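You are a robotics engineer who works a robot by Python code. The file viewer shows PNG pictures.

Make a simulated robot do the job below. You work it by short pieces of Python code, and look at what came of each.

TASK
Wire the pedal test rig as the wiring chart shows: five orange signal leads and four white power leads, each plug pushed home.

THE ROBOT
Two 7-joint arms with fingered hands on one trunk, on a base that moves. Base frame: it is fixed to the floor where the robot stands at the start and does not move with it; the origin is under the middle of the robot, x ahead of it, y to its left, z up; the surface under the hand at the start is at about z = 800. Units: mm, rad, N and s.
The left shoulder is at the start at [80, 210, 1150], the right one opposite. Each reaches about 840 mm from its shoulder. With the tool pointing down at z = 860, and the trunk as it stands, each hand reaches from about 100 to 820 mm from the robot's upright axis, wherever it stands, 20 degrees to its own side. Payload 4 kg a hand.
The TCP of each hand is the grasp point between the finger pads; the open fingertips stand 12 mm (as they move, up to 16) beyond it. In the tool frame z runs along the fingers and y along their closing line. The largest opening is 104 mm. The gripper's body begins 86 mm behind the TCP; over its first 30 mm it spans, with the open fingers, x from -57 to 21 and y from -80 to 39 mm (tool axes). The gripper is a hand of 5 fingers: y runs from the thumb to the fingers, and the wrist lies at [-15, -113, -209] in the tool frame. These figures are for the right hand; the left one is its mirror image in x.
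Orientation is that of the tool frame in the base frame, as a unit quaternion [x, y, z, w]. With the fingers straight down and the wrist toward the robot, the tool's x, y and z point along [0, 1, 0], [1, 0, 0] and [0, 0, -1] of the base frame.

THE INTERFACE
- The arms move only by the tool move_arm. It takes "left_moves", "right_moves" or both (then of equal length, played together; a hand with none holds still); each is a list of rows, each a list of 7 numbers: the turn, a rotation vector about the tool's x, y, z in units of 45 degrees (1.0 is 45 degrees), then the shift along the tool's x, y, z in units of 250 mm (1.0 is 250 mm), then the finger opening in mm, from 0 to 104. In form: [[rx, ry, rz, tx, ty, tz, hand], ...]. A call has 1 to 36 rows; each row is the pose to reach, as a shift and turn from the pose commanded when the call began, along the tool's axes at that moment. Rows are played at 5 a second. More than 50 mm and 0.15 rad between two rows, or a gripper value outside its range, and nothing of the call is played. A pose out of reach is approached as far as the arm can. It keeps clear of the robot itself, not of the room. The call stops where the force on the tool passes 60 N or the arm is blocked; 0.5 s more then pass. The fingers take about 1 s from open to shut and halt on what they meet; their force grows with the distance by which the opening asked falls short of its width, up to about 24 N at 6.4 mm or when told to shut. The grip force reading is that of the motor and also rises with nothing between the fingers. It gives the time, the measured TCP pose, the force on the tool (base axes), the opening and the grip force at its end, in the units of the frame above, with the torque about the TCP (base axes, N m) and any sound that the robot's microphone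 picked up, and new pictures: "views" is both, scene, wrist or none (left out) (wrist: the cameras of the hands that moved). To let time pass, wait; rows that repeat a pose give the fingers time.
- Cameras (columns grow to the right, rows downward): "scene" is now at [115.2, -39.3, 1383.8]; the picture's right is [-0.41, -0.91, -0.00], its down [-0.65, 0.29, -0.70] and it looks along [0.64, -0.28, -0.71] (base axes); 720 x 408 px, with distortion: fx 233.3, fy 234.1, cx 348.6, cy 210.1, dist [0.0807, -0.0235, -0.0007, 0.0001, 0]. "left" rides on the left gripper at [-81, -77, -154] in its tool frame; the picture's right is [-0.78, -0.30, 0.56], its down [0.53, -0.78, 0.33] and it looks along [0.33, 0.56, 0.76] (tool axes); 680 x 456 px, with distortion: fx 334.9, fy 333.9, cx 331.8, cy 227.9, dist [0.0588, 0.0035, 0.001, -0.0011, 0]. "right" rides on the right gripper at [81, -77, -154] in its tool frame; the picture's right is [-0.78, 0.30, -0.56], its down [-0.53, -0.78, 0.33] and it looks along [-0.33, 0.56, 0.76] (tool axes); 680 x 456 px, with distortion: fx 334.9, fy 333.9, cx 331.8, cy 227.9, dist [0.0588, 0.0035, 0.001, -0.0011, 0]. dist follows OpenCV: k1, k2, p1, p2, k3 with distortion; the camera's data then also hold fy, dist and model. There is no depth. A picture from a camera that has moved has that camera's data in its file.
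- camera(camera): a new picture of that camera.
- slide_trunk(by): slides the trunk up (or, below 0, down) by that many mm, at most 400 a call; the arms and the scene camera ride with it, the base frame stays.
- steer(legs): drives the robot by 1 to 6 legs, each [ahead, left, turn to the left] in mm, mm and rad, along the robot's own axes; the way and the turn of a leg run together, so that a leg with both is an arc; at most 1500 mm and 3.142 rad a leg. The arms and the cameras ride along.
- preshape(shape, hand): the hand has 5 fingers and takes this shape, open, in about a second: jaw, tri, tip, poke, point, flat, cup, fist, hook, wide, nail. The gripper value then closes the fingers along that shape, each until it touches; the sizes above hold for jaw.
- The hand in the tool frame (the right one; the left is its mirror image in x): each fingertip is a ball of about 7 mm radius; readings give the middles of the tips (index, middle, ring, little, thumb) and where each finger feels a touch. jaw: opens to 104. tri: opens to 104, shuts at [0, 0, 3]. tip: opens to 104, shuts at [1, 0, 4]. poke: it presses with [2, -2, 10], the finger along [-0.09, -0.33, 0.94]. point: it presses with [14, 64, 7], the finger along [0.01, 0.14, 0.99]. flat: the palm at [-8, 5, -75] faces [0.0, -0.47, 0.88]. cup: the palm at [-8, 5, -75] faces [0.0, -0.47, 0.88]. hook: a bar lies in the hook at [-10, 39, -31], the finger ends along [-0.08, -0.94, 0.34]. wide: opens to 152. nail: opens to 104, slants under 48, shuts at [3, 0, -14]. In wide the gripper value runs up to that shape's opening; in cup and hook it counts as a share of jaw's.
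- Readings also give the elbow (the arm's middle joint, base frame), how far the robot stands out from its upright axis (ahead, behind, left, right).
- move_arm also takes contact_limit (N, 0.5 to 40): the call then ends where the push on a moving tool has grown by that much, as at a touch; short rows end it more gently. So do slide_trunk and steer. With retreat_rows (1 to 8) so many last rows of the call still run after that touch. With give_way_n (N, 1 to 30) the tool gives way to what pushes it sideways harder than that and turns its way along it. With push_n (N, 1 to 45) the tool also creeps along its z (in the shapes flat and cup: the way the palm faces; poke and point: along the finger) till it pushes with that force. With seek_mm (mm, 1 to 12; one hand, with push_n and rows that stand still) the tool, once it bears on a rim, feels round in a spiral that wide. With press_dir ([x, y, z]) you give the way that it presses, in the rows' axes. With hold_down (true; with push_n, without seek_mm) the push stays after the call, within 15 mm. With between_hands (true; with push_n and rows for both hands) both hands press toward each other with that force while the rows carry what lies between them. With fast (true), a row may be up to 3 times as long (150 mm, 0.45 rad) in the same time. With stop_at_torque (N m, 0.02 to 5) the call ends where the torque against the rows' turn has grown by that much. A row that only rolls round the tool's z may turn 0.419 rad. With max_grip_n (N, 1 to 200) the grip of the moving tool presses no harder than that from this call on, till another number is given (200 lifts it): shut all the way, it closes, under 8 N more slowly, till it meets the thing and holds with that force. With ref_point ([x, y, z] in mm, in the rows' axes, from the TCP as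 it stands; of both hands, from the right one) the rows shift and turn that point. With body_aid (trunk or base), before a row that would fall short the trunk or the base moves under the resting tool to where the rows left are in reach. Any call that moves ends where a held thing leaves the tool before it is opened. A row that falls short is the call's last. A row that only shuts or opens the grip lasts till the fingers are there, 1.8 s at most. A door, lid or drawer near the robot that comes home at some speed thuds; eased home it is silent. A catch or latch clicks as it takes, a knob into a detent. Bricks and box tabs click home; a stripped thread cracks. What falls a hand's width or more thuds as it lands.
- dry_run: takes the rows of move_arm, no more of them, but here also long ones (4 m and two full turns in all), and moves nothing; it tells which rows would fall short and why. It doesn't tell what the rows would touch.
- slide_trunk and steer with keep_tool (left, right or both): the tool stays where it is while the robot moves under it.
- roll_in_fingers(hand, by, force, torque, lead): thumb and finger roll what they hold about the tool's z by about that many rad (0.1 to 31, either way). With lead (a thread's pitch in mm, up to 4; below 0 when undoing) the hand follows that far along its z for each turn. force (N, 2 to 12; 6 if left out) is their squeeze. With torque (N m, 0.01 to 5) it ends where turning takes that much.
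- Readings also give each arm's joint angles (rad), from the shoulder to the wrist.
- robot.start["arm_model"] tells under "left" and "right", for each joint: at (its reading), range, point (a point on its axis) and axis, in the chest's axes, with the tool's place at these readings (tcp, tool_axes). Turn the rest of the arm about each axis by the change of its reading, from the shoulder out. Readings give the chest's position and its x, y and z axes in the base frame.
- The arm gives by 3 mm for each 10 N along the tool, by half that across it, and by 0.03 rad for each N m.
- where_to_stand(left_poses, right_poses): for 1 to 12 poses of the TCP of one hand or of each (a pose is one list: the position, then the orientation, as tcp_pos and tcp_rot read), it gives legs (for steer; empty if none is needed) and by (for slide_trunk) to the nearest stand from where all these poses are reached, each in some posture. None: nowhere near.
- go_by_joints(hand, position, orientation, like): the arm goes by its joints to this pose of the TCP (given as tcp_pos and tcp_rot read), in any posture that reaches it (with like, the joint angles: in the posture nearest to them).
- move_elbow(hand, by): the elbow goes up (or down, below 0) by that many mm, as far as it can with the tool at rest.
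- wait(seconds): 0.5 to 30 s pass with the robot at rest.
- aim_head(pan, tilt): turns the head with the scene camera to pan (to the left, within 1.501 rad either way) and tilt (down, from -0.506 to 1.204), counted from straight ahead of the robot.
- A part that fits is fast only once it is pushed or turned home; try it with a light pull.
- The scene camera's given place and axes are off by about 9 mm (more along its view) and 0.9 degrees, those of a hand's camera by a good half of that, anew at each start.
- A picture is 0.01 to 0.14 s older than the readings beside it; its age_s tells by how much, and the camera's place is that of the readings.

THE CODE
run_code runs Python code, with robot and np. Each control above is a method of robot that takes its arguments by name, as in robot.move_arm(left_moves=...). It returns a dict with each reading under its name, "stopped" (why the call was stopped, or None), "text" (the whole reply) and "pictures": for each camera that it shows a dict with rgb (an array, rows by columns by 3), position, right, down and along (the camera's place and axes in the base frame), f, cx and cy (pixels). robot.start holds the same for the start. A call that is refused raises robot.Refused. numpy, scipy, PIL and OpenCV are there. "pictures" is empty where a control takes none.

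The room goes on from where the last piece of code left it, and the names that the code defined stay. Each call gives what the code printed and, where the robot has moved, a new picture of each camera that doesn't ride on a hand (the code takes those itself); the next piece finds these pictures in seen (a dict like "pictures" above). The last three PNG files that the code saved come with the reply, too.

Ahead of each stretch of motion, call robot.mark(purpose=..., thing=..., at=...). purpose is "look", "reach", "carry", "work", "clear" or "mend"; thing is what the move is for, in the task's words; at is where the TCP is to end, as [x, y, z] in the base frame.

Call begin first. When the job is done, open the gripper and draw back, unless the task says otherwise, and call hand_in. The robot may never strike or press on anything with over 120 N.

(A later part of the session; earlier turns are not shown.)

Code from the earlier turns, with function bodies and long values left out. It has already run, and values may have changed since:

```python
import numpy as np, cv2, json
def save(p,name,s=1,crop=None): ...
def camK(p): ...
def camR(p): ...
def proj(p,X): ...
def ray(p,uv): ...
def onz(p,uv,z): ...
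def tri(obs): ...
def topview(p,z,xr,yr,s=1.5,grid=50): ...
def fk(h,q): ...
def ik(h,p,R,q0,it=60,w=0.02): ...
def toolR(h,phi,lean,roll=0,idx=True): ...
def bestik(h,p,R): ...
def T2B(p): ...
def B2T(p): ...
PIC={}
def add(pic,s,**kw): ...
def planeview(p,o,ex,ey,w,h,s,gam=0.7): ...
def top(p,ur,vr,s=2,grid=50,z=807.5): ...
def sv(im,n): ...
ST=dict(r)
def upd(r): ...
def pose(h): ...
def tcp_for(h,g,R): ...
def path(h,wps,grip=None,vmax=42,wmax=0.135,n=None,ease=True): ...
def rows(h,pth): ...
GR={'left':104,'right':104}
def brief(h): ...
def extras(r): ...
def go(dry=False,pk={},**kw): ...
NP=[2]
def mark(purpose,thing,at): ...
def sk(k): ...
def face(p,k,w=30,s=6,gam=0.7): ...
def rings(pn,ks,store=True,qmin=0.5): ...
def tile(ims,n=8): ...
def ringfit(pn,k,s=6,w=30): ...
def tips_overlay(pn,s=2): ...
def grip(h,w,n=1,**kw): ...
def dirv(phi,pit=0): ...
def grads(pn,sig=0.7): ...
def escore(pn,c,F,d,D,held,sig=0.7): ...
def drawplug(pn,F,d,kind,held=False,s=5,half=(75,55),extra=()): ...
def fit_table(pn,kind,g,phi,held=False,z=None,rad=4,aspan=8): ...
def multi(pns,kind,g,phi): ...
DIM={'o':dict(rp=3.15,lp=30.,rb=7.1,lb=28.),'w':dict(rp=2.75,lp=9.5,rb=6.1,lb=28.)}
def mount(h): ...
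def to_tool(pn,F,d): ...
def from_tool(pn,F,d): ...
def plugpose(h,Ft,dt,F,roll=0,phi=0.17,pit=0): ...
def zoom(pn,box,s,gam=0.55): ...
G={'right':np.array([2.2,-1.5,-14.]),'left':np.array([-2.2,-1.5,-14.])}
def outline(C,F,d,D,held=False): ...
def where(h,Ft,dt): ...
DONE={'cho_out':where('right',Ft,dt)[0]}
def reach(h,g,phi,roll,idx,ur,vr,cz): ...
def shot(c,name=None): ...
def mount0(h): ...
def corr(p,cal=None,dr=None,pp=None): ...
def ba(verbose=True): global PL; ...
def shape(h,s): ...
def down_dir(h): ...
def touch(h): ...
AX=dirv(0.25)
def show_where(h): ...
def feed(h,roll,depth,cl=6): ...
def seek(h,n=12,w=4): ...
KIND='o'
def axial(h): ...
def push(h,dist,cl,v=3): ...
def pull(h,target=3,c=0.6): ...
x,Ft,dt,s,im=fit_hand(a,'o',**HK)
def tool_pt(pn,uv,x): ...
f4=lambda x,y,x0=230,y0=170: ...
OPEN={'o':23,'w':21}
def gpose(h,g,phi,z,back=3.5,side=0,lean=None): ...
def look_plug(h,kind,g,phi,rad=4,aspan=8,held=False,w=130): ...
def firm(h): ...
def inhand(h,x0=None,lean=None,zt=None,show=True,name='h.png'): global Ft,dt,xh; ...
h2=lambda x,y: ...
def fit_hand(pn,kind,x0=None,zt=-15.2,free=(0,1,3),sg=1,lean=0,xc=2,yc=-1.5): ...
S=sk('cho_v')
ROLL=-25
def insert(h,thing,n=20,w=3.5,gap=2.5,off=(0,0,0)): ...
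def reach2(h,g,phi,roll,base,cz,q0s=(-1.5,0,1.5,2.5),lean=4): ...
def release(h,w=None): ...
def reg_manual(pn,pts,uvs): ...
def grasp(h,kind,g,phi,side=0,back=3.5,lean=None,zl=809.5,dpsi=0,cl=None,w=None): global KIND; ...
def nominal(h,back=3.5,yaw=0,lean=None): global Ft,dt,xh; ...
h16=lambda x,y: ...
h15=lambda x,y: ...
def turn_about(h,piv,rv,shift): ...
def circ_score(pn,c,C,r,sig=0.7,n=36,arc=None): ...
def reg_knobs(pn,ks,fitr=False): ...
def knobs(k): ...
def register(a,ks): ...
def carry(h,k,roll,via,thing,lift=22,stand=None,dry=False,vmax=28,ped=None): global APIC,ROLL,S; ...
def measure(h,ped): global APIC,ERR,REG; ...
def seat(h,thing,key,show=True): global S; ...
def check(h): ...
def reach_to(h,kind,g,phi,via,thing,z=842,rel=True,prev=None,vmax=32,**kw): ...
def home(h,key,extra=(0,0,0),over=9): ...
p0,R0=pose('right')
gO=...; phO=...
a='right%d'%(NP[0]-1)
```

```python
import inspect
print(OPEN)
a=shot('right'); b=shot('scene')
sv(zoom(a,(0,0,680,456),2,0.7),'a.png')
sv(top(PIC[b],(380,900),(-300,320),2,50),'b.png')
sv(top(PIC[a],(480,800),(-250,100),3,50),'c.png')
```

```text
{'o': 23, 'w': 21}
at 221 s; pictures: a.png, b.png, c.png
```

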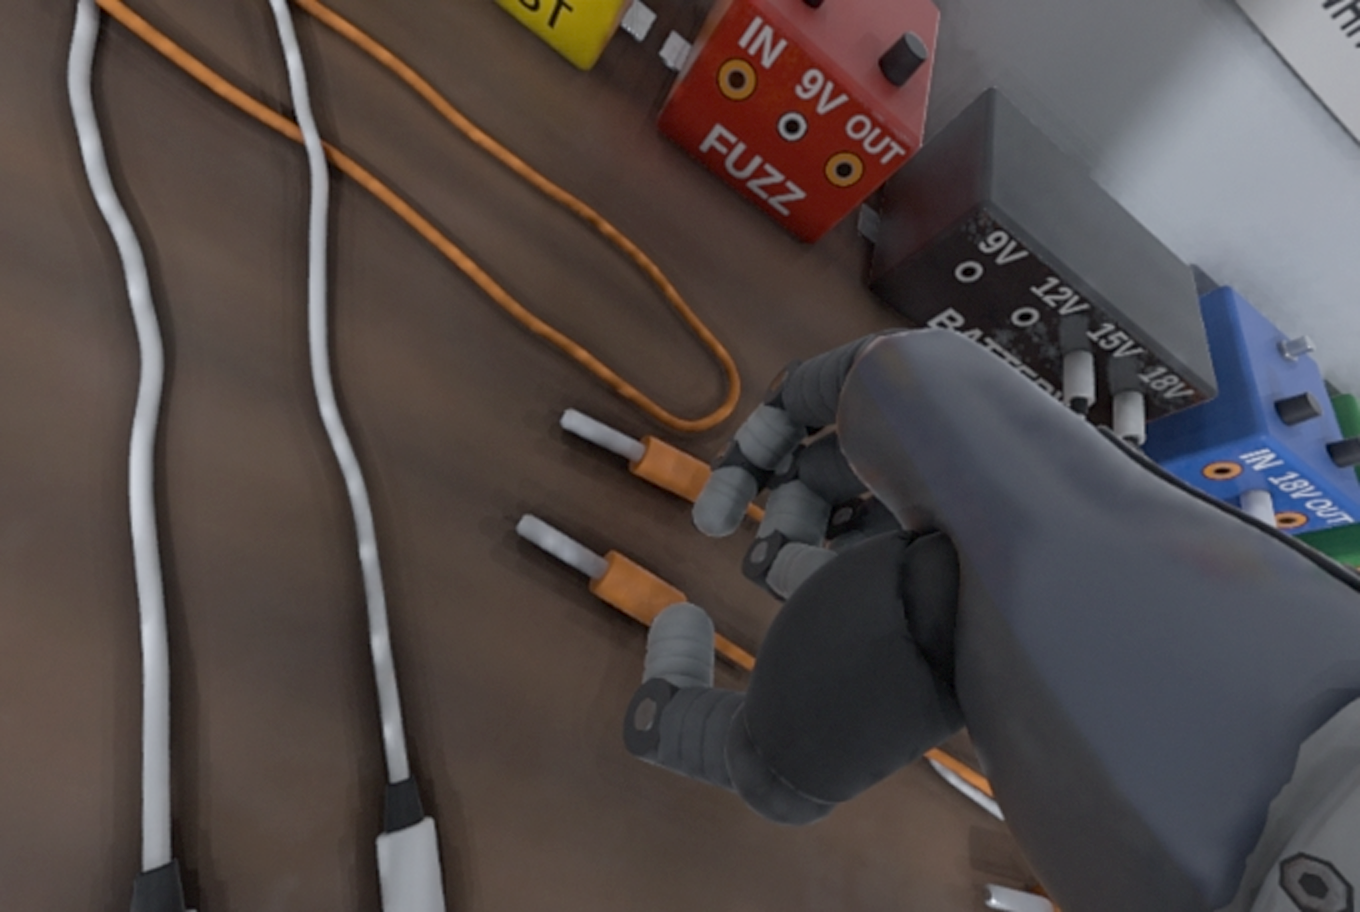

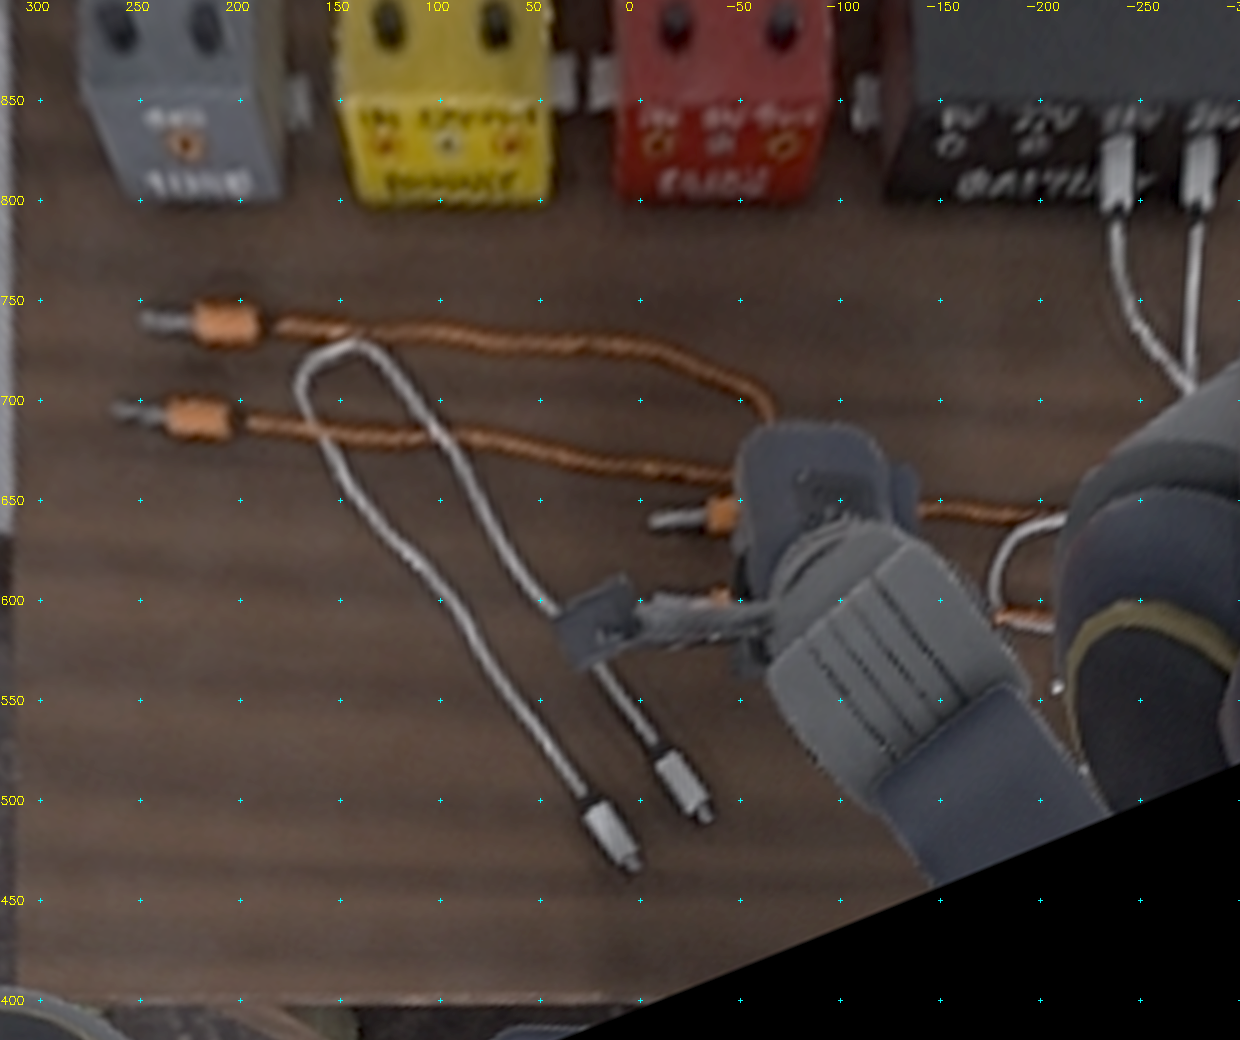

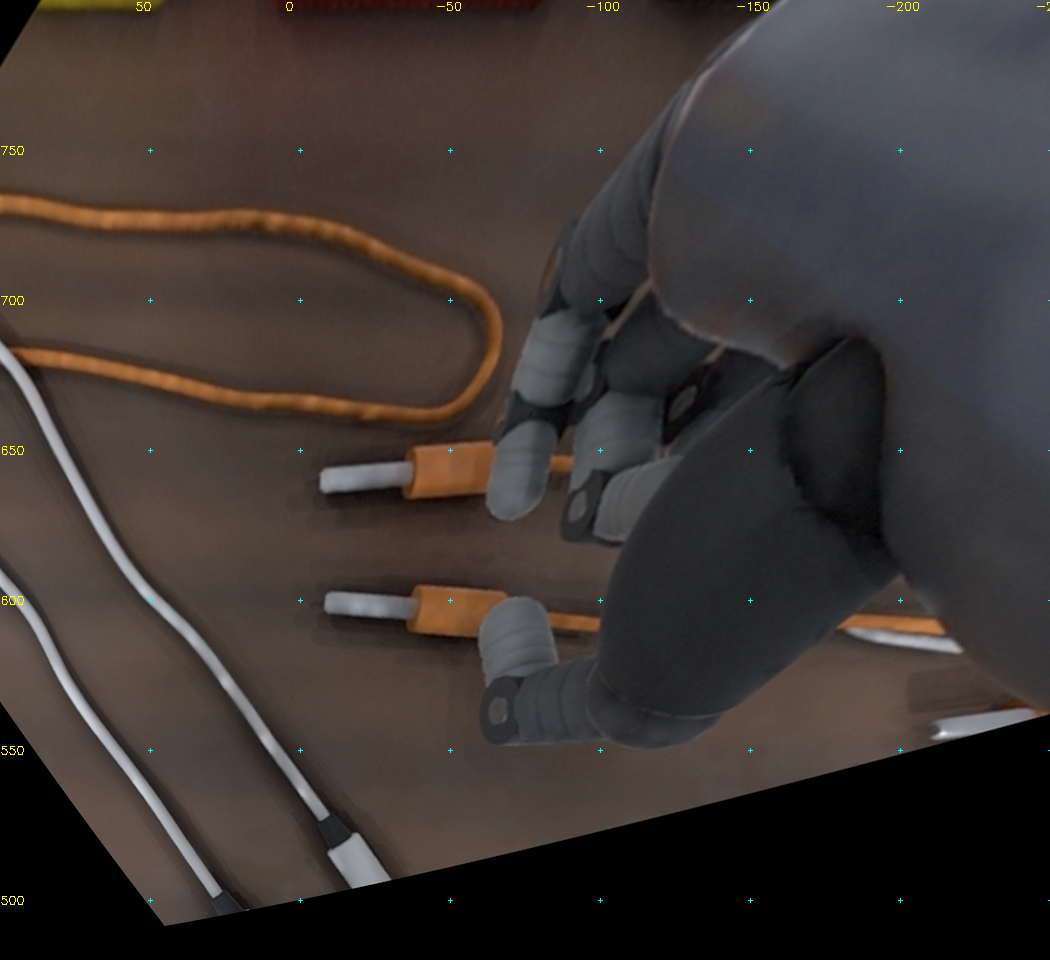

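```python
def seat(h,thing,key,show=True,ff=2.0,d1=None,yaw=-4.5):
    global S
    lp=DIM[KIND]['lp']; T=S+ERR; mark("work",thing,plugpose(h,Ft,dt,S,ROLL)[0])
    d1=d1 or (2.5 if KIND=='w' else 13)
    r=go(**{h:[plugpose(h,Ft,dt,T-AX*(lp+5),ROLL)+(0,),plugpose(h,Ft,dt,T-AX*d1,ROLL)+(0,)]},pk=dict(vmax=4.5),contact_limit=8)
    S=T; e=show_where(h); depth=lp+e[0]+0.15*axial(h); print('   depth %.1f'%depth); sn='snap' in r['text']
    if (depth>(1.8 if KIND=='w' else 5)) and not r['stopped'] and not sn:
        p,R,_=turn_about(h,G[h],[0,0,yaw],AX*(-e[0]+9+0.3*axial(h))+[0,ff,0])
        r=go(**{h:[(p,R,0)]},pk=dict(vmax=3.5),contact_limit=20); show_where(h); sn='snap' in r['text']
    print('SNAP' if sn else 'no snap')
    if sn: check(h); DONE[key]=1
    if show:
        a=shot(h); sv(drawplug(a,sk(key)+REG,AX,KIND,s=5,half=(90,60)),'r.png')
    return sn
mark("reach","orange signal lead (Fuzz OUT to Boost IN), first plug",gpose('right',gO,phO,806)[0])
ok=grasp('right','o',gO,phO,side=-1.5,back=2.5,cl=8)
print(ok)
if ok: firm('right'); nominal('right',back=2.5,yaw=-3)
a,im=inhand('right')
```

```text
right t 223.7 G [594.19 -55.36 811.33] F [ 0.09 -0.9  -0.4 ] M [0.02 0.01 0.  ] w 22.0 gf 0.0 q [0.213, -0.703, 0.063, 1.944, -0.412, -0.707, 0.883] stop None
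   >> right joints allow a turn about the tool's z of: [0.175, -1.047]
right t 226.2 G [594.8  -54.72 806.93] F [-0.51 -0.01  2.8 ] M [ 0.   -0.02  0.  ] w 9.2 gf 7.9 q [0.216, -0.698, 0.063, 1.929, -0.417, -0.693, 0.888] stop None
    ['right_touch: [[3.9, 7.6, -13.5], -, -, -, [3.0, -8.6, -14.6]]'] [[3.5, 10.1, -14.2], [2.8, -13.0, -15.4]]
True
right t 227.1 G [594.62 -54.63 806.93] F [-0.13 -0.34  3.9 ] M [-0.    0.02 -0.05] w 7.6 gf 24.2 q [0.218, -0.698, 0.059, 1.929, -0.419, -0.696, 0.888] stop None
    ['right_touch: [[4.0, 6.4, -13.7], -, -, -, [3.7, -7.3, -16.2]]'] [[3.8, 10.3, -15.0], [2.8, -12.0, -16.1]]
right83 in hand [18.15 -0.05  0.   -1.89  0.  ] score 0.58
at 227 s; pictures: scene, h.png
```

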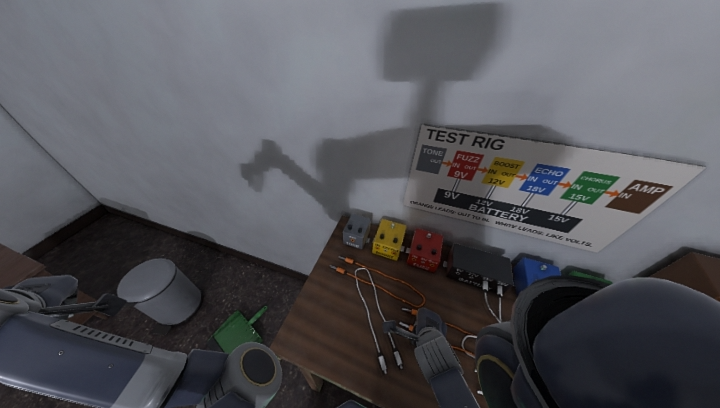

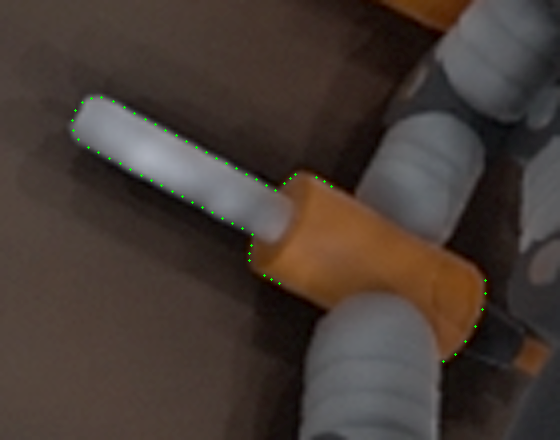

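```python
ok=carry('right','fuzz_out',3,[(680,-55,850,40,0)],"orange signal lead, plug for Fuzz OUT",ped=['fuzz_v'])
print(ok)
```

```text
right t 230.3 G [738.68 -67.65 841.18] F [0.15 0.24 0.2 ] M [-0.01 -0.   -0.01] w 6.2 gf 24.0 q [0.578, 0.201, -0.269, 1.447, -0.51, -1.854, 2.0] stop None
   >> right_touch: [[3.1, 5.4, -12.2], -, -, -, [3.5, -7.8, -14.3]] | right joints allow a turn about the tool's z of: [1.92, -5.585]
right84 in hand [19.06 -0.8   0.   -1.21  0.  ] score 0.42
   F-S [-45.21   0.31  -0.46] yaw -0.4 pitch -0.2
   reg [ 0.58 -0.77  2.23] score 0.24 2 knobs
   camera-reading [ 0.05 -1.38  1.47] ERR [0.53 0.61 0.75]
True
at 230 s; pictures: scene, r.png
```

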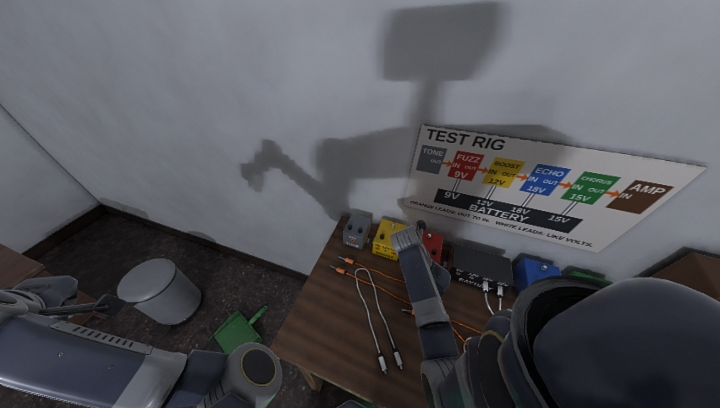

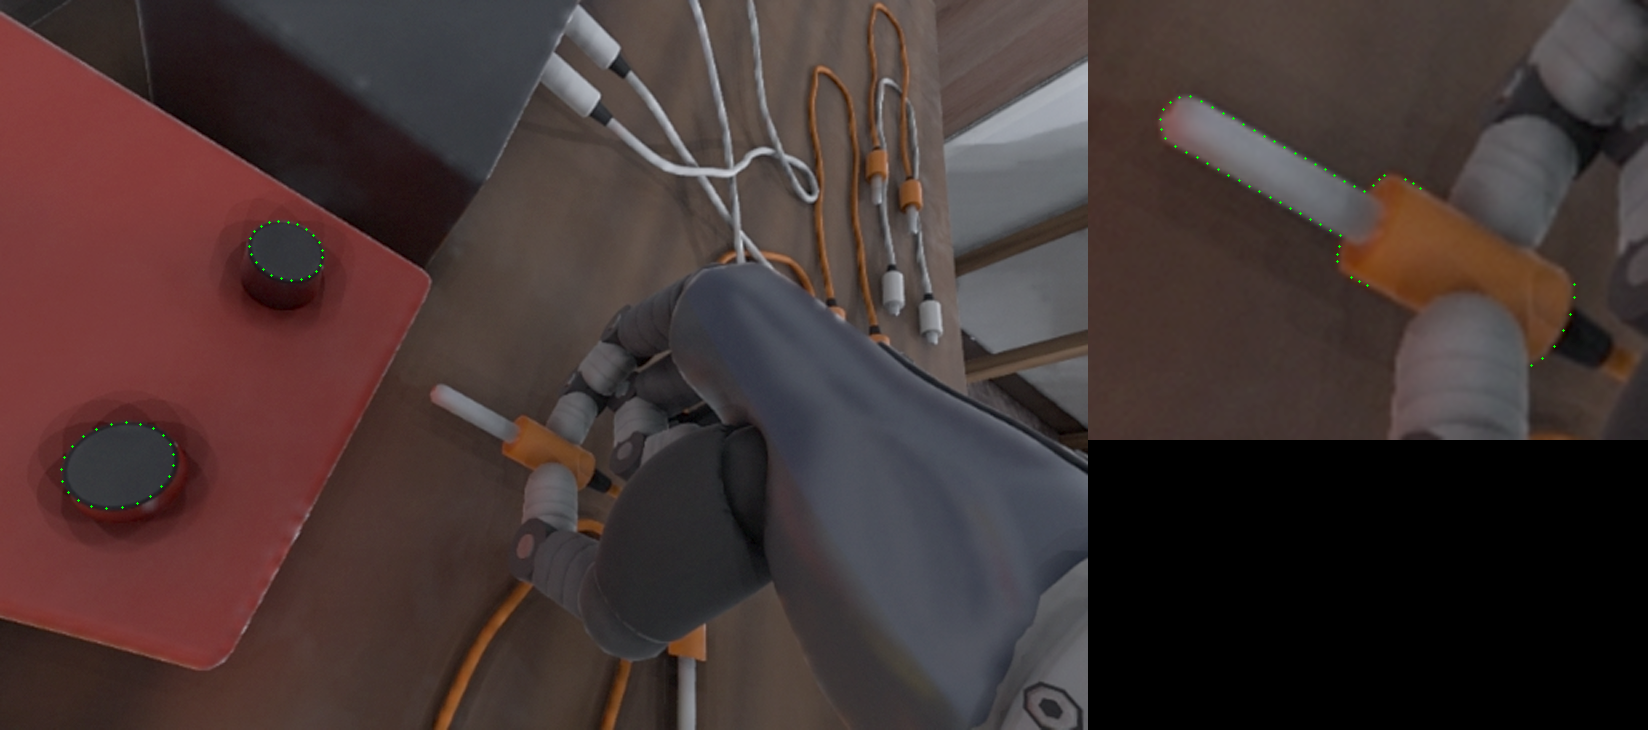

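```python
sn=seat('right',"orange signal lead, plug into Fuzz OUT",'fuzz_out')
```

```text
right t 232.8 G [769.61 -67.38 842.67] F [-4.17 -0.59  0.5 ] M [ 0.   -0.06  0.01] w 6.2 gf 24.4 q [0.578, 0.297, -0.257, 1.333, -0.499, -1.824, 1.984] stop None
   >> right_touch: [[2.8, 5.5, -13.4], -, -, -, [2.7, -9.0, -14.4]] | right joints allow a turn about the tool's z of: [1.745, -5.061]
   F-S [-14.83   0.12   0.34] yaw 0.1 pitch 0.0
   depth 14.5
right t 234.9 G [787.32 -67.   842.27] F [-14.23  -3.28   3.6 ] M [ 0.04 -0.2  -0.02] w 6.5 gf 23.9 q [0.56, 0.387, -0.23, 1.213, -0.473, -1.838, 2.053] stop None
   >> right_touch: [[3.8, 6.4, -13.3], -, -, -, [1.6, -7.8, -15.5]] | right joints allow a turn about the tool's z of: [1.396, -5.061] | heard: snap
   F-S [ 2.86 -0.98 -0.13] yaw -4.5 pitch -0.2
SNAP
right t 236.2 G [784.08 -65.83 843.38] F [ 6.34 -5.18  0.5 ] M [0.03 0.09 0.05] w 6.2 gf 24.0 q [0.56, 0.363, -0.23, 1.255, -0.482, -1.841, 2.049] stop None
   >> right_touch: [[2.5, 6.7, -13.3], -, -, -, [3.0, -8.0, -14.1]] | right joints allow a turn about the tool's z of: [1.396, -5.061]
   F-S [-0.38  0.3   1.13] yaw -4.1 pitch 0.3
   pull 6.3 N
at 236 s; pictures: scene, r.png
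```

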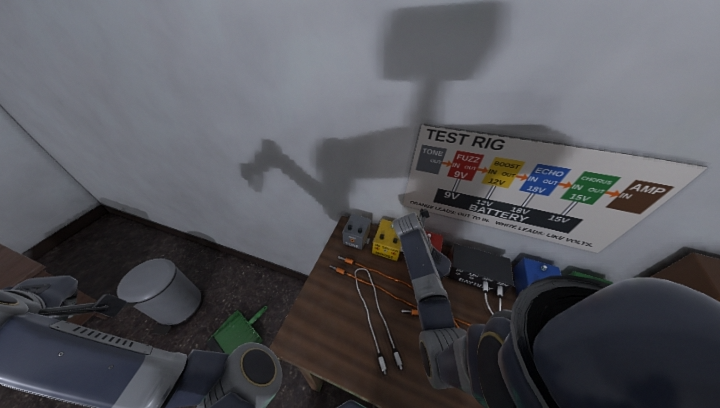

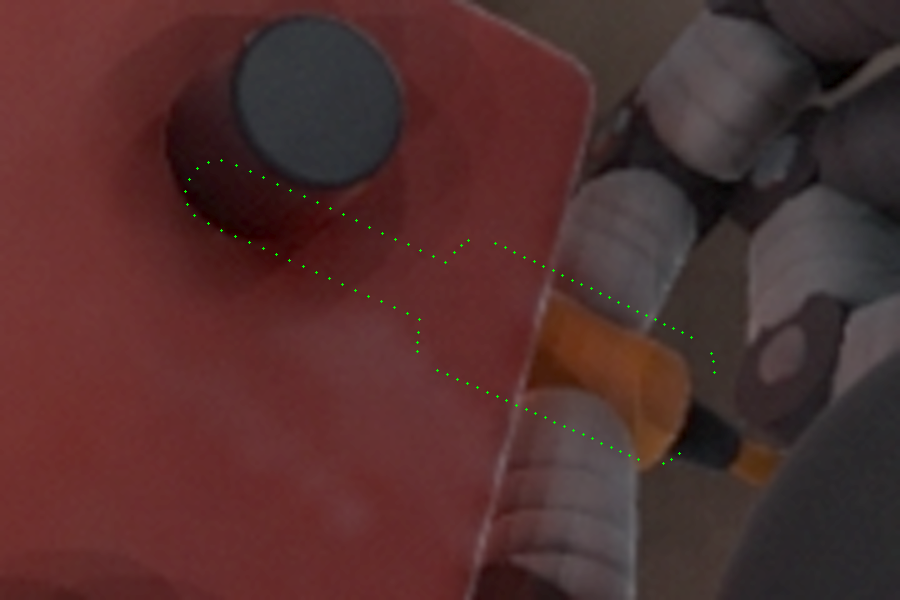

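```python
res=reach_to('right','o',(644,-49),95,[(715,-60,876,42)],"orange signal lead (Fuzz OUT to Boost IN), second plug",z=848,prev="plug in Fuzz OUT")
if res: g,ph=res
```

```text
right t 238.6 G [785.74 -66.74 844.28] F [-0.26  0.25  0.7 ] M [-0.02  0.02 -0.02] w 20.2 gf 0.1 q [0.562, 0.367, -0.23, 1.25, -0.48, -1.84, 2.046] stop None
   >> left_mean force: [0.12, -0.24, -0.02] | right_mean force: [0.13, -0.2, 0.2] | right joints allow a turn about the tool's z of: [1.396, -5.061]
   tips [[3.1, 18.2, -13.8], [1.9, -17.5, -14.5]]
right t 242.5 G [640.05 -51.31 847.52] F [ 0.12 -0.08  0.1 ] M [ 0.01 -0.01  0.03] w 22.3 gf 0.1 q [0.272, -0.569, 0.199, 2.011, -0.023, -0.81, 0.33] stop None
   >> right joints allow a turn about the tool's z of: [0.0, -4.189]
right86 plug [646.71 -47.17 806.8 ] phi 104.3 score 0.52
at 243 s; pictures: scene, a.png
```

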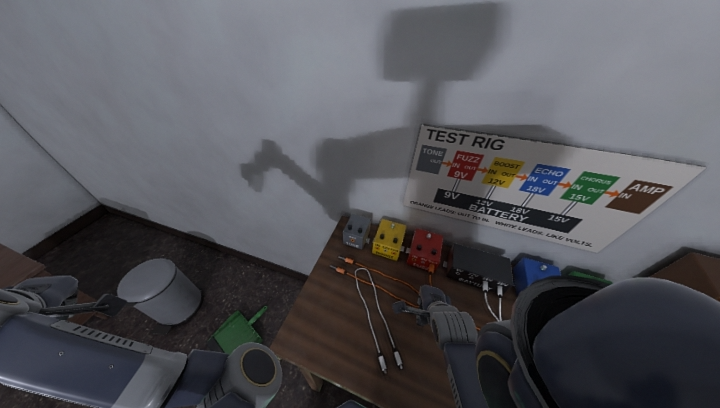

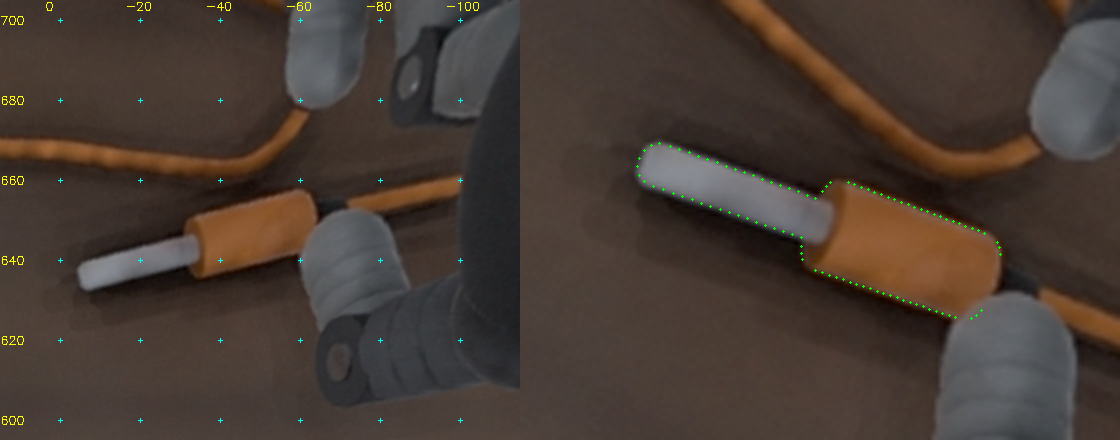

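```python
def grasp2(h,kind,g,phi,frm=26,side=-1,back=2.5,w=None,zl=809.0,cl=8):
    global KIND; KIND=kind; w=w or OPEN[kind]
    W=[gpose(h,g,phi,826,frm,side)+(w,),gpose(h,g,phi,zl+0.5,frm-1,side)+(w,),gpose(h,g,phi,zl,back,side)+(w,)]
    go(**{h:W},pk=dict(vmax=9),contact_limit=cl)
    p,R=pose(h)
    if (p+R@G[h])[2]>zl+3 or ST.get('stopped'): print('   !! stopped high'); return False
    return True
def pinch(h,w=None):
    w=w or GR[h]
    r=upd(robot.move_arm(**{h+'_moves':[[0,0,0,0,0,0,x] for x in (w,w,0,0,0)]},push_n=3,press_dir=down_dir(h),max_grip_n=8)); GR[h]=0; brief(h); print('   ',touch(h),np.array(ST[h+'_fingertips'])[[0,4]].tolist())
    p,R=pose(h); return (p+R@G[h])[2]<808
ok=grasp2('right','o',g,ph)
g2,ph2=look_plug('right','o',g,ph,held=True)
```

```text
right t 246.0 G [646.6  -48.26 808.51] F [-0.15 -1.67  3.3 ] M [ 0.02 -0.06 -0.02] w 22.6 gf 0.1 q [0.134, -0.539, 0.328, 1.852, 0.185, -0.686, 0.091] stop None
   >> right joints allow a turn about the tool's z of: [0.175, -3.84]
right87 plug [645.77 -48.67 806.8 ] phi 104.5 score 0.57
at 246 s; pictures: scene, a.png
```

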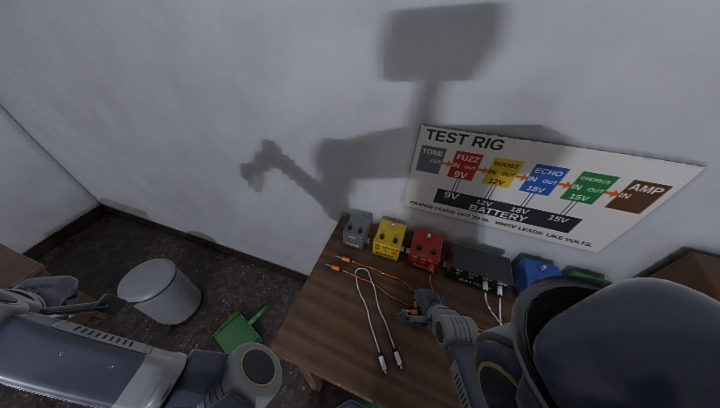

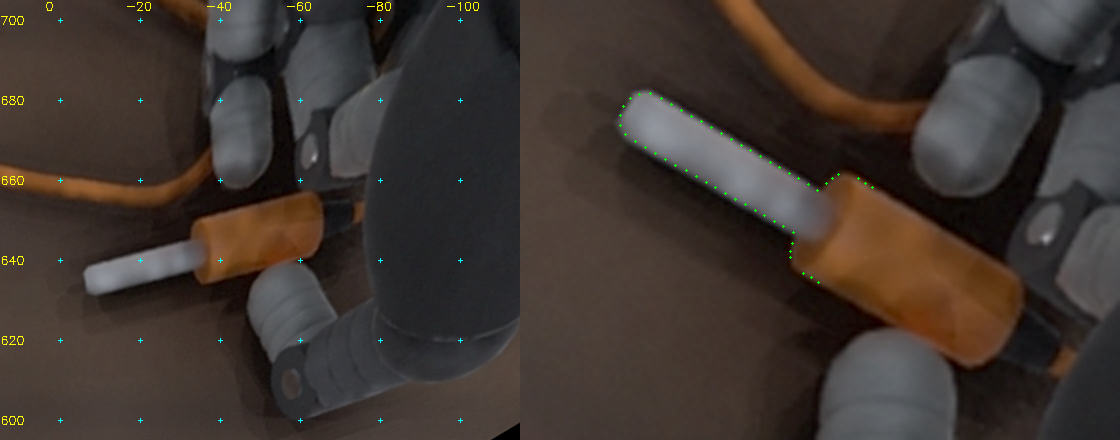

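```python
def pinch(h,w=None,dx=0,dy=0):
    w=w or GR[h]
    r=upd(robot.move_arm(**{h+'_moves':[[0,0,0,dx/250,dy/250,0,x] for x in (w,w,0,0,0)]},push_n=3,press_dir=down_dir(h),max_grip_n=8)); GR[h]=0; brief(h); print('   ',touch(h),np.array(ST[h+'_fingertips'])[[0,4]].tolist())
    p,R=pose(h); return (p+R@G[h])[2]<808
ok=pinch('right',dx=-2)
if ok: firm('right'); nominal('right',back=2.5,yaw=-2)
a,im=inhand('right'); b=shot('scene')
sv(top(PIC[b],(380,900),(-300,320),2,50),'b.png')
```

```text
right t 248.1 G [647.51 -50.42 809.01] F [ 1.22 -0.45  2.6 ] M [ 0.06 -0.04 -0.04] w 9.3 gf 7.8 q [0.129, -0.539, 0.337, 1.85, 0.195, -0.688, 0.084] stop None
    ['right_touch: [[3.4, 5.7, -14.4], -, -, -, [3.0, -8.5, -14.3]]'] [[3.2, 10.5, -14.0], [3.4, -12.7, -14.9]]
right88 in hand [17.74 -1.17  0.   -4.24  0.  ] score 0.53
at 248 s; pictures: scene, h.png, b.png
```

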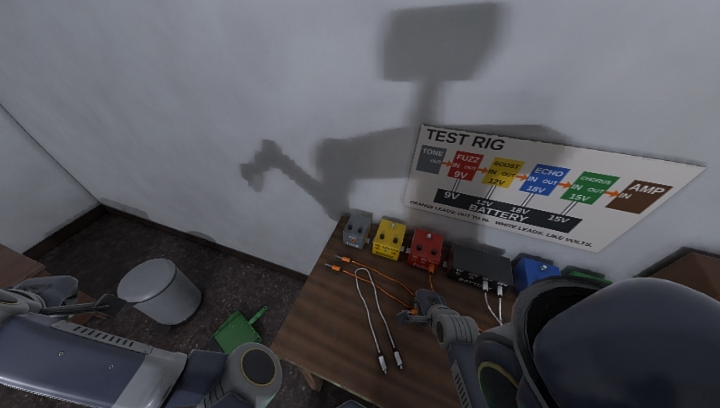

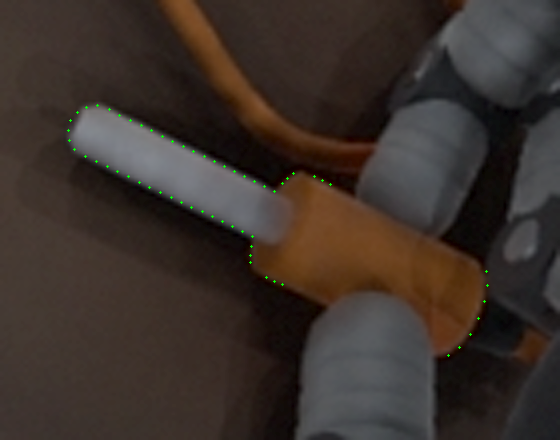

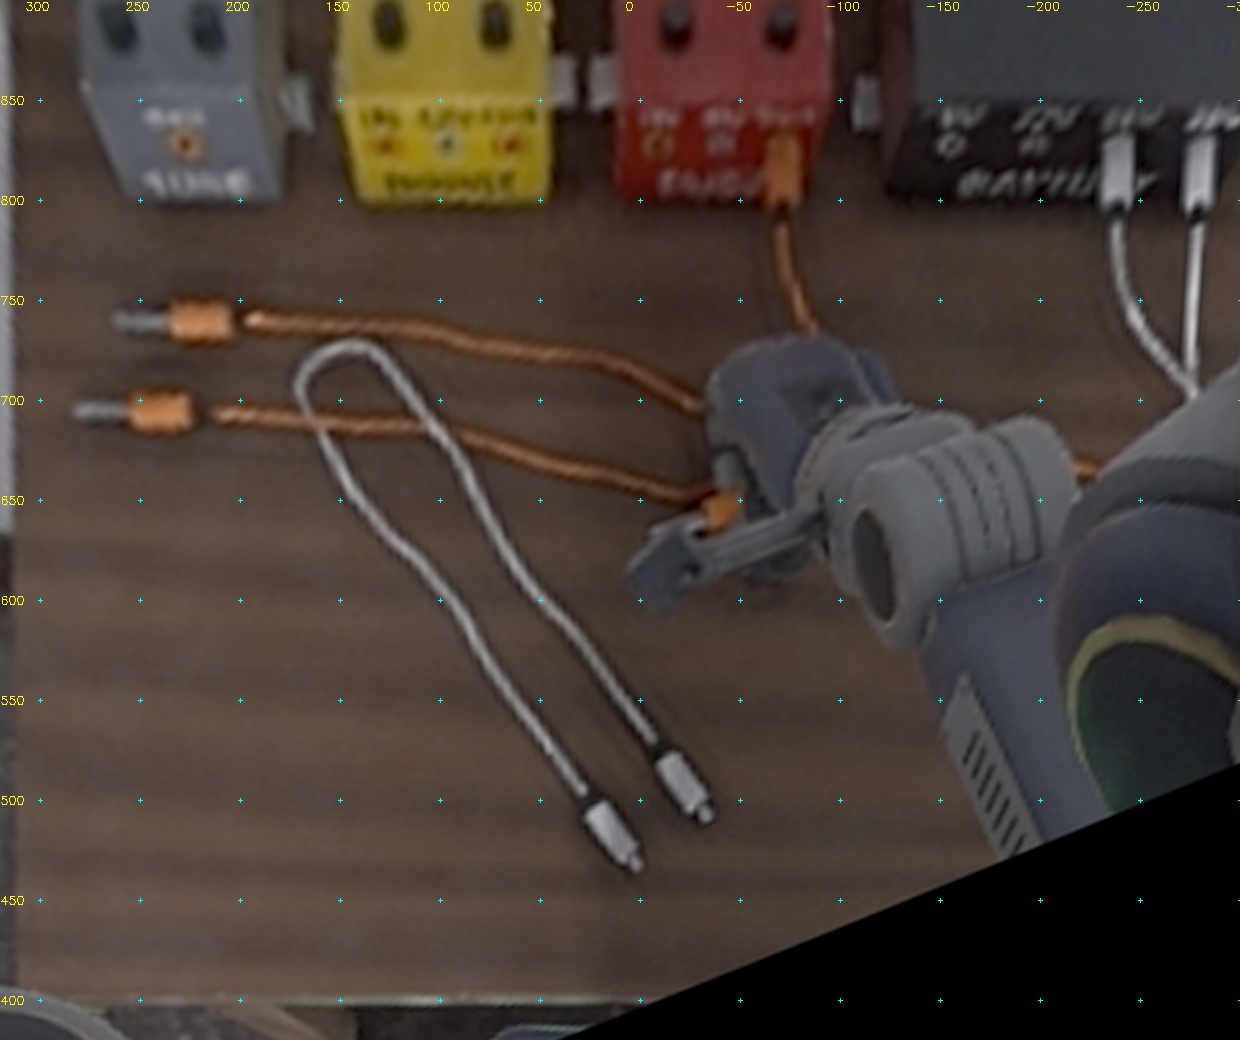

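```python
mark("mend","orange signal lead (Fuzz OUT to Boost IN), second plug",pose('right')[0]+[-16,0,-2])
p0,R0=pose('right')
go(right=[(p0+[-5,0,4],R0,0),(p0+[-16,-2,3],R0,0),(p0+[-18,-2,0],R0,0)],pk=dict(vmax=7))
r=upd(robot.move_arm(right_moves=[[0,0,0,0,0,0,x] for x in (18,18,18,0,0,0)],push_n=3,press_dir=down_dir('right'),max_grip_n=8)); GR['right']=0; brief('right'); print(touch('right'))
p,R=pose('right')
if (p+R@G['right'])[2]<808: firm('right')
a,im=inhand('right')
```

```text
right t 250.1 G [628.72 -52.48 807.92] F [-0.48  0.82  3.2 ] M [0.04 0.01 0.  ] w 8.4 gf 8.3 q [0.154, -0.602, 0.295, 1.878, 0.176, -0.649, 0.108] stop None
   >> right_touch: [[3.4, 5.7, -13.1], -, -, -, [2.9, -7.3, -13.9]] | right joints allow a turn about the tool's z of: [0.175, -4.014]
right t 252.8 G [628.58 -52.38 806.61] F [0.36 0.69 3.4 ] M [ 0.03  0.01 -0.06] w 8.9 gf 8.5 q [0.154, -0.602, 0.293, 1.874, 0.175, -0.644, 0.108] stop None
['right_touch: [[3.3, 7.9, -12.2], -, -, -, [3.1, -8.0, -14.8]]']
right t 253.6 G [628.58 -52.38 806.51] F [1.46 0.83 2.8 ] M [-0.   -0.03  0.  ] w 7.4 gf 24.6 q [0.154, -0.602, 0.293, 1.873, 0.175, -0.644, 0.108] stop None
    ['right_touch: [[3.1, 5.9, -12.8], -, -, -, [2.8, -7.8, -15.9]]'] [[4.0, 9.1, -14.2], [3.1, -12.4, -15.6]]
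right90 in hand [17.74 -1.2   0.   -6.67  0.  ] score 0.54
at 254 s; pictures: scene, h.png
```

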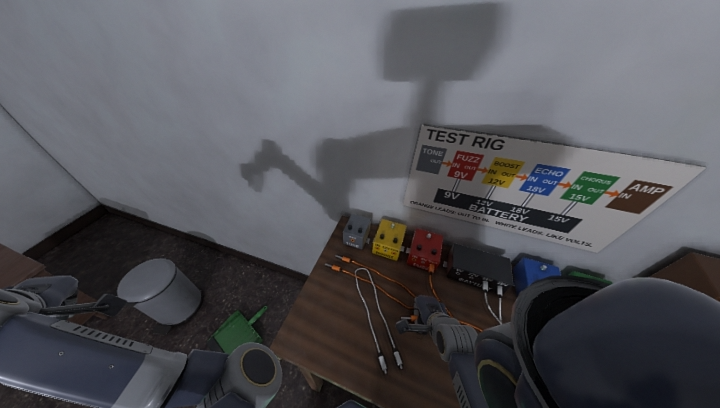

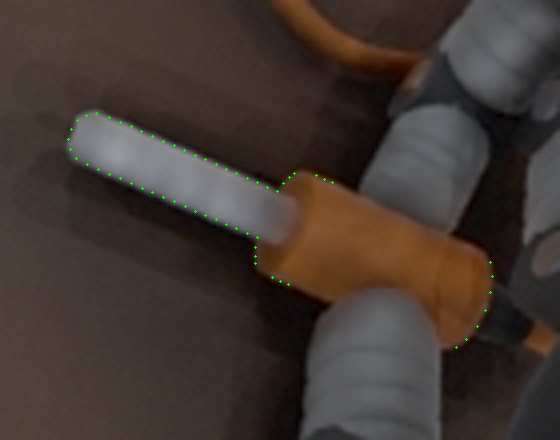

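```python
print(ST['chest'] if 'chest' in ST else [k for k in ST])
for k in ['boost_in','boost_v','boost_out','tone_out']:
    for roll in [0,12,25]:
        m,q=reach2('right',sk(k)-AX*10,-4,roll,(200,-15,45),1299)
        print(k,roll,'%.2f'%m,None if q is None else np.round(q,2))
```

```text
['stopped', 'text', 't', 'left_tcp_pos', 'left_tcp_rot', 'left_ft_force', 'left_moment', 'left_gripper_width', 'left_finger_force', 'left_shape', 'left_fingertips', 'left_joint angles', 'left_elbow', 'right_tcp_pos', 'right_tcp_rot', 'right_ft_force', 'right_moment', 'right_gripper_width', 'right_finger_force', 'right_shape', 'right_fingertips', 'right_joint angles', 'right_elbow', 'trunk travel left (down, up)', 'robot x, y, heading', 'stands out', 'chest position', 'chest axes', 'head pan, tilt', 'pictures', "left joints allow a turn about the tool's z of", "right joints allow a turn about the tool's z of", 'stopped in row 7 (right hand)', 'stopped in row 4 (right hand)', 'left_mean force', 'right_mean force', 'right_touch', 'stopped in row 15 (right hand)', 'stopped in row 9 (right hand)', 'stopped in row 6 (right hand)', 'the right tool went since the first touch', 'stopped in row 3 (right hand)', 'heard', 'stopped in row 10 (right hand)']
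boost_in 0 0.16 [-0.2   0.89  0.85  0.54 -1.2  -1.66  2.28]
boost_in 12 0.38 [-0.24  0.77  0.81  0.84 -0.94 -1.62  2.14]
boost_in 25 0.43 [-0.26  0.66  0.84  1.06 -0.69 -1.58  2.02]
boost_v 0 0.32 [-0.24  0.83  0.92  0.7  -1.22 -1.65  2.18]
boost_v 12 0.38 [-0.25  0.71  0.83  0.95 -0.92 -1.63  2.06]
boost_v 25 0.41 [-0.24  0.61  0.83  1.14 -0.65 -1.6   1.96]
boost_out 0 0.38 [-0.26  0.77  0.96  0.83 -1.23 -1.63  2.09]
boost_out 12 0.37 [-0.24  0.65  0.84  1.04 -0.89 -1.64  1.99]
boost_out 25 0.39 [-0.2   0.55  0.82  1.21 -0.61 -1.61  1.9 ]
tone_out 0 -1.00 None
tone_out 12 -0.13 [-0.11  1.03  0.54  0.25 -0.82 -1.55  2.49]
tone_out 25 0.30 [-0.24  0.87  0.76  0.68 -0.76 -1.5   2.27]
at 254 s; pictures: none, as the robot has not moved
```

```python
nominal('right',back=4,yaw=-4)
ok=carry('right','boost_in',20,[(690,45,856,52,8)],"orange signal lead, plug for Boost IN",ped=['boost_v'])
print(ok)
```

```text
right t 258.5 G [738.66 123.56 841.94] F [-0.82  0.03  0.4 ] M [ 0.03  0.02 -0.03] w 6.9 gf 24.5 q [0.26, 0.466, -0.293, 1.196, -0.093, -1.845, 2.424] stop None
   >> right_touch: [[3.8, 6.1, -13.8], -, -, -, [2.8, -8.1, -15.0]] | right joints allow a turn about the tool's z of: [0.873, -5.411]
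right91 in hand [18.29 -1.86  0.   -6.6   0.  ] score 0.40
   F-S [-45.06   1.43   0.41] yaw 2.7 pitch 0.8
   reg [ 1.35 -1.62  1.87] score 0.31 2 knobs
   camera-reading [ 0.91 -1.98  1.2 ] ERR [0.44 0.36 0.67]
True
at 259 s; pictures: scene, r.png
```

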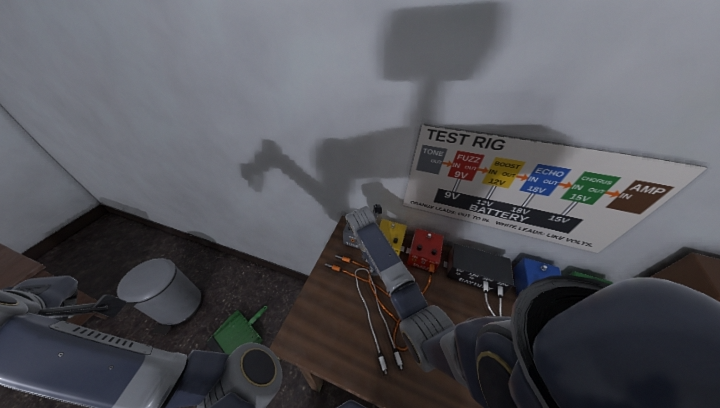

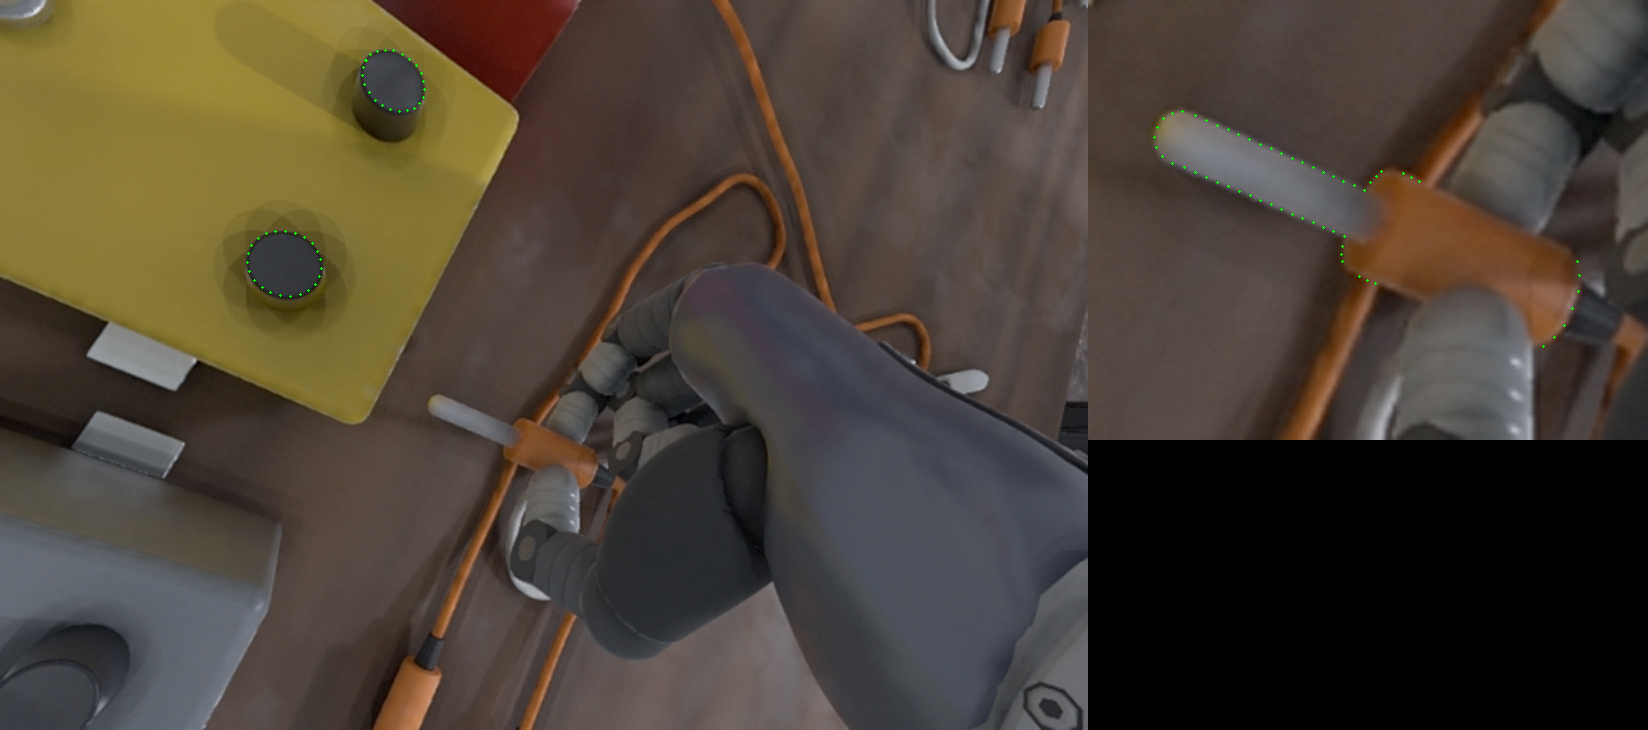

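```python
sn=seat('right',"orange signal lead, plug into Boost IN",'boost_in',ff=2.5)
b=shot('scene')
sv(top(PIC[b],(380,900),(-300,320),2,50),'b.png')
```

```text
right t 261.0 G [769.85 122.84 841.64] F [-2.57  0.06 -0.2 ] M [ 0.02 -0.02 -0.04] w 6.9 gf 23.6 q [0.272, 0.564, -0.264, 1.052, -0.08, -1.81, 2.419] stop None
   >> right_touch: [[3.1, 6.0, -14.5], -, -, -, [3.0, -8.1, -15.4]] | right joints allow a turn about the tool's z of: [0.873, -5.236]
   F-S [-14.31  -0.46  -0.8 ] yaw 0.1 pitch -0.0
   depth 15.3
right t 263.2 G [787.57 124.16 841.93] F [-14.9   -3.94   3.  ] M [ 0.01 -0.17 -0.11] w 6.8 gf 23.5 q [0.265, 0.639, -0.23, 0.93, -0.066, -1.785, 2.47] stop None
   >> right_touch: [[2.5, 5.9, -14.1], -, -, -, [0.4, -7.5, -15.3]] | right joints allow a turn about the tool's z of: [0.873, -5.236] | heard: snap
   F-S [ 3.31 -0.6  -0.64] yaw -4.6 pitch -0.4
SNAP
right t 264.5 G [784.09 124.37 842.12] F [ 5.45 -2.5  -0.6 ] M [0.05 0.06 0.05] w 6.7 gf 24.2 q [0.284, 0.614, -0.269, 0.981, -0.047, -1.798, 2.489] stop None
   >> right_touch: [[3.6, 6.3, -14.5], -, -, -, [3.8, -8.5, -14.2]] | right joints allow a turn about the tool's z of: [0.873, -5.411]
   F-S [-0.19 -0.43 -0.29] yaw -4.7 pitch 0.1
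   pull 5.4 N
at 264 s; pictures: scene, r.png, b.png
```

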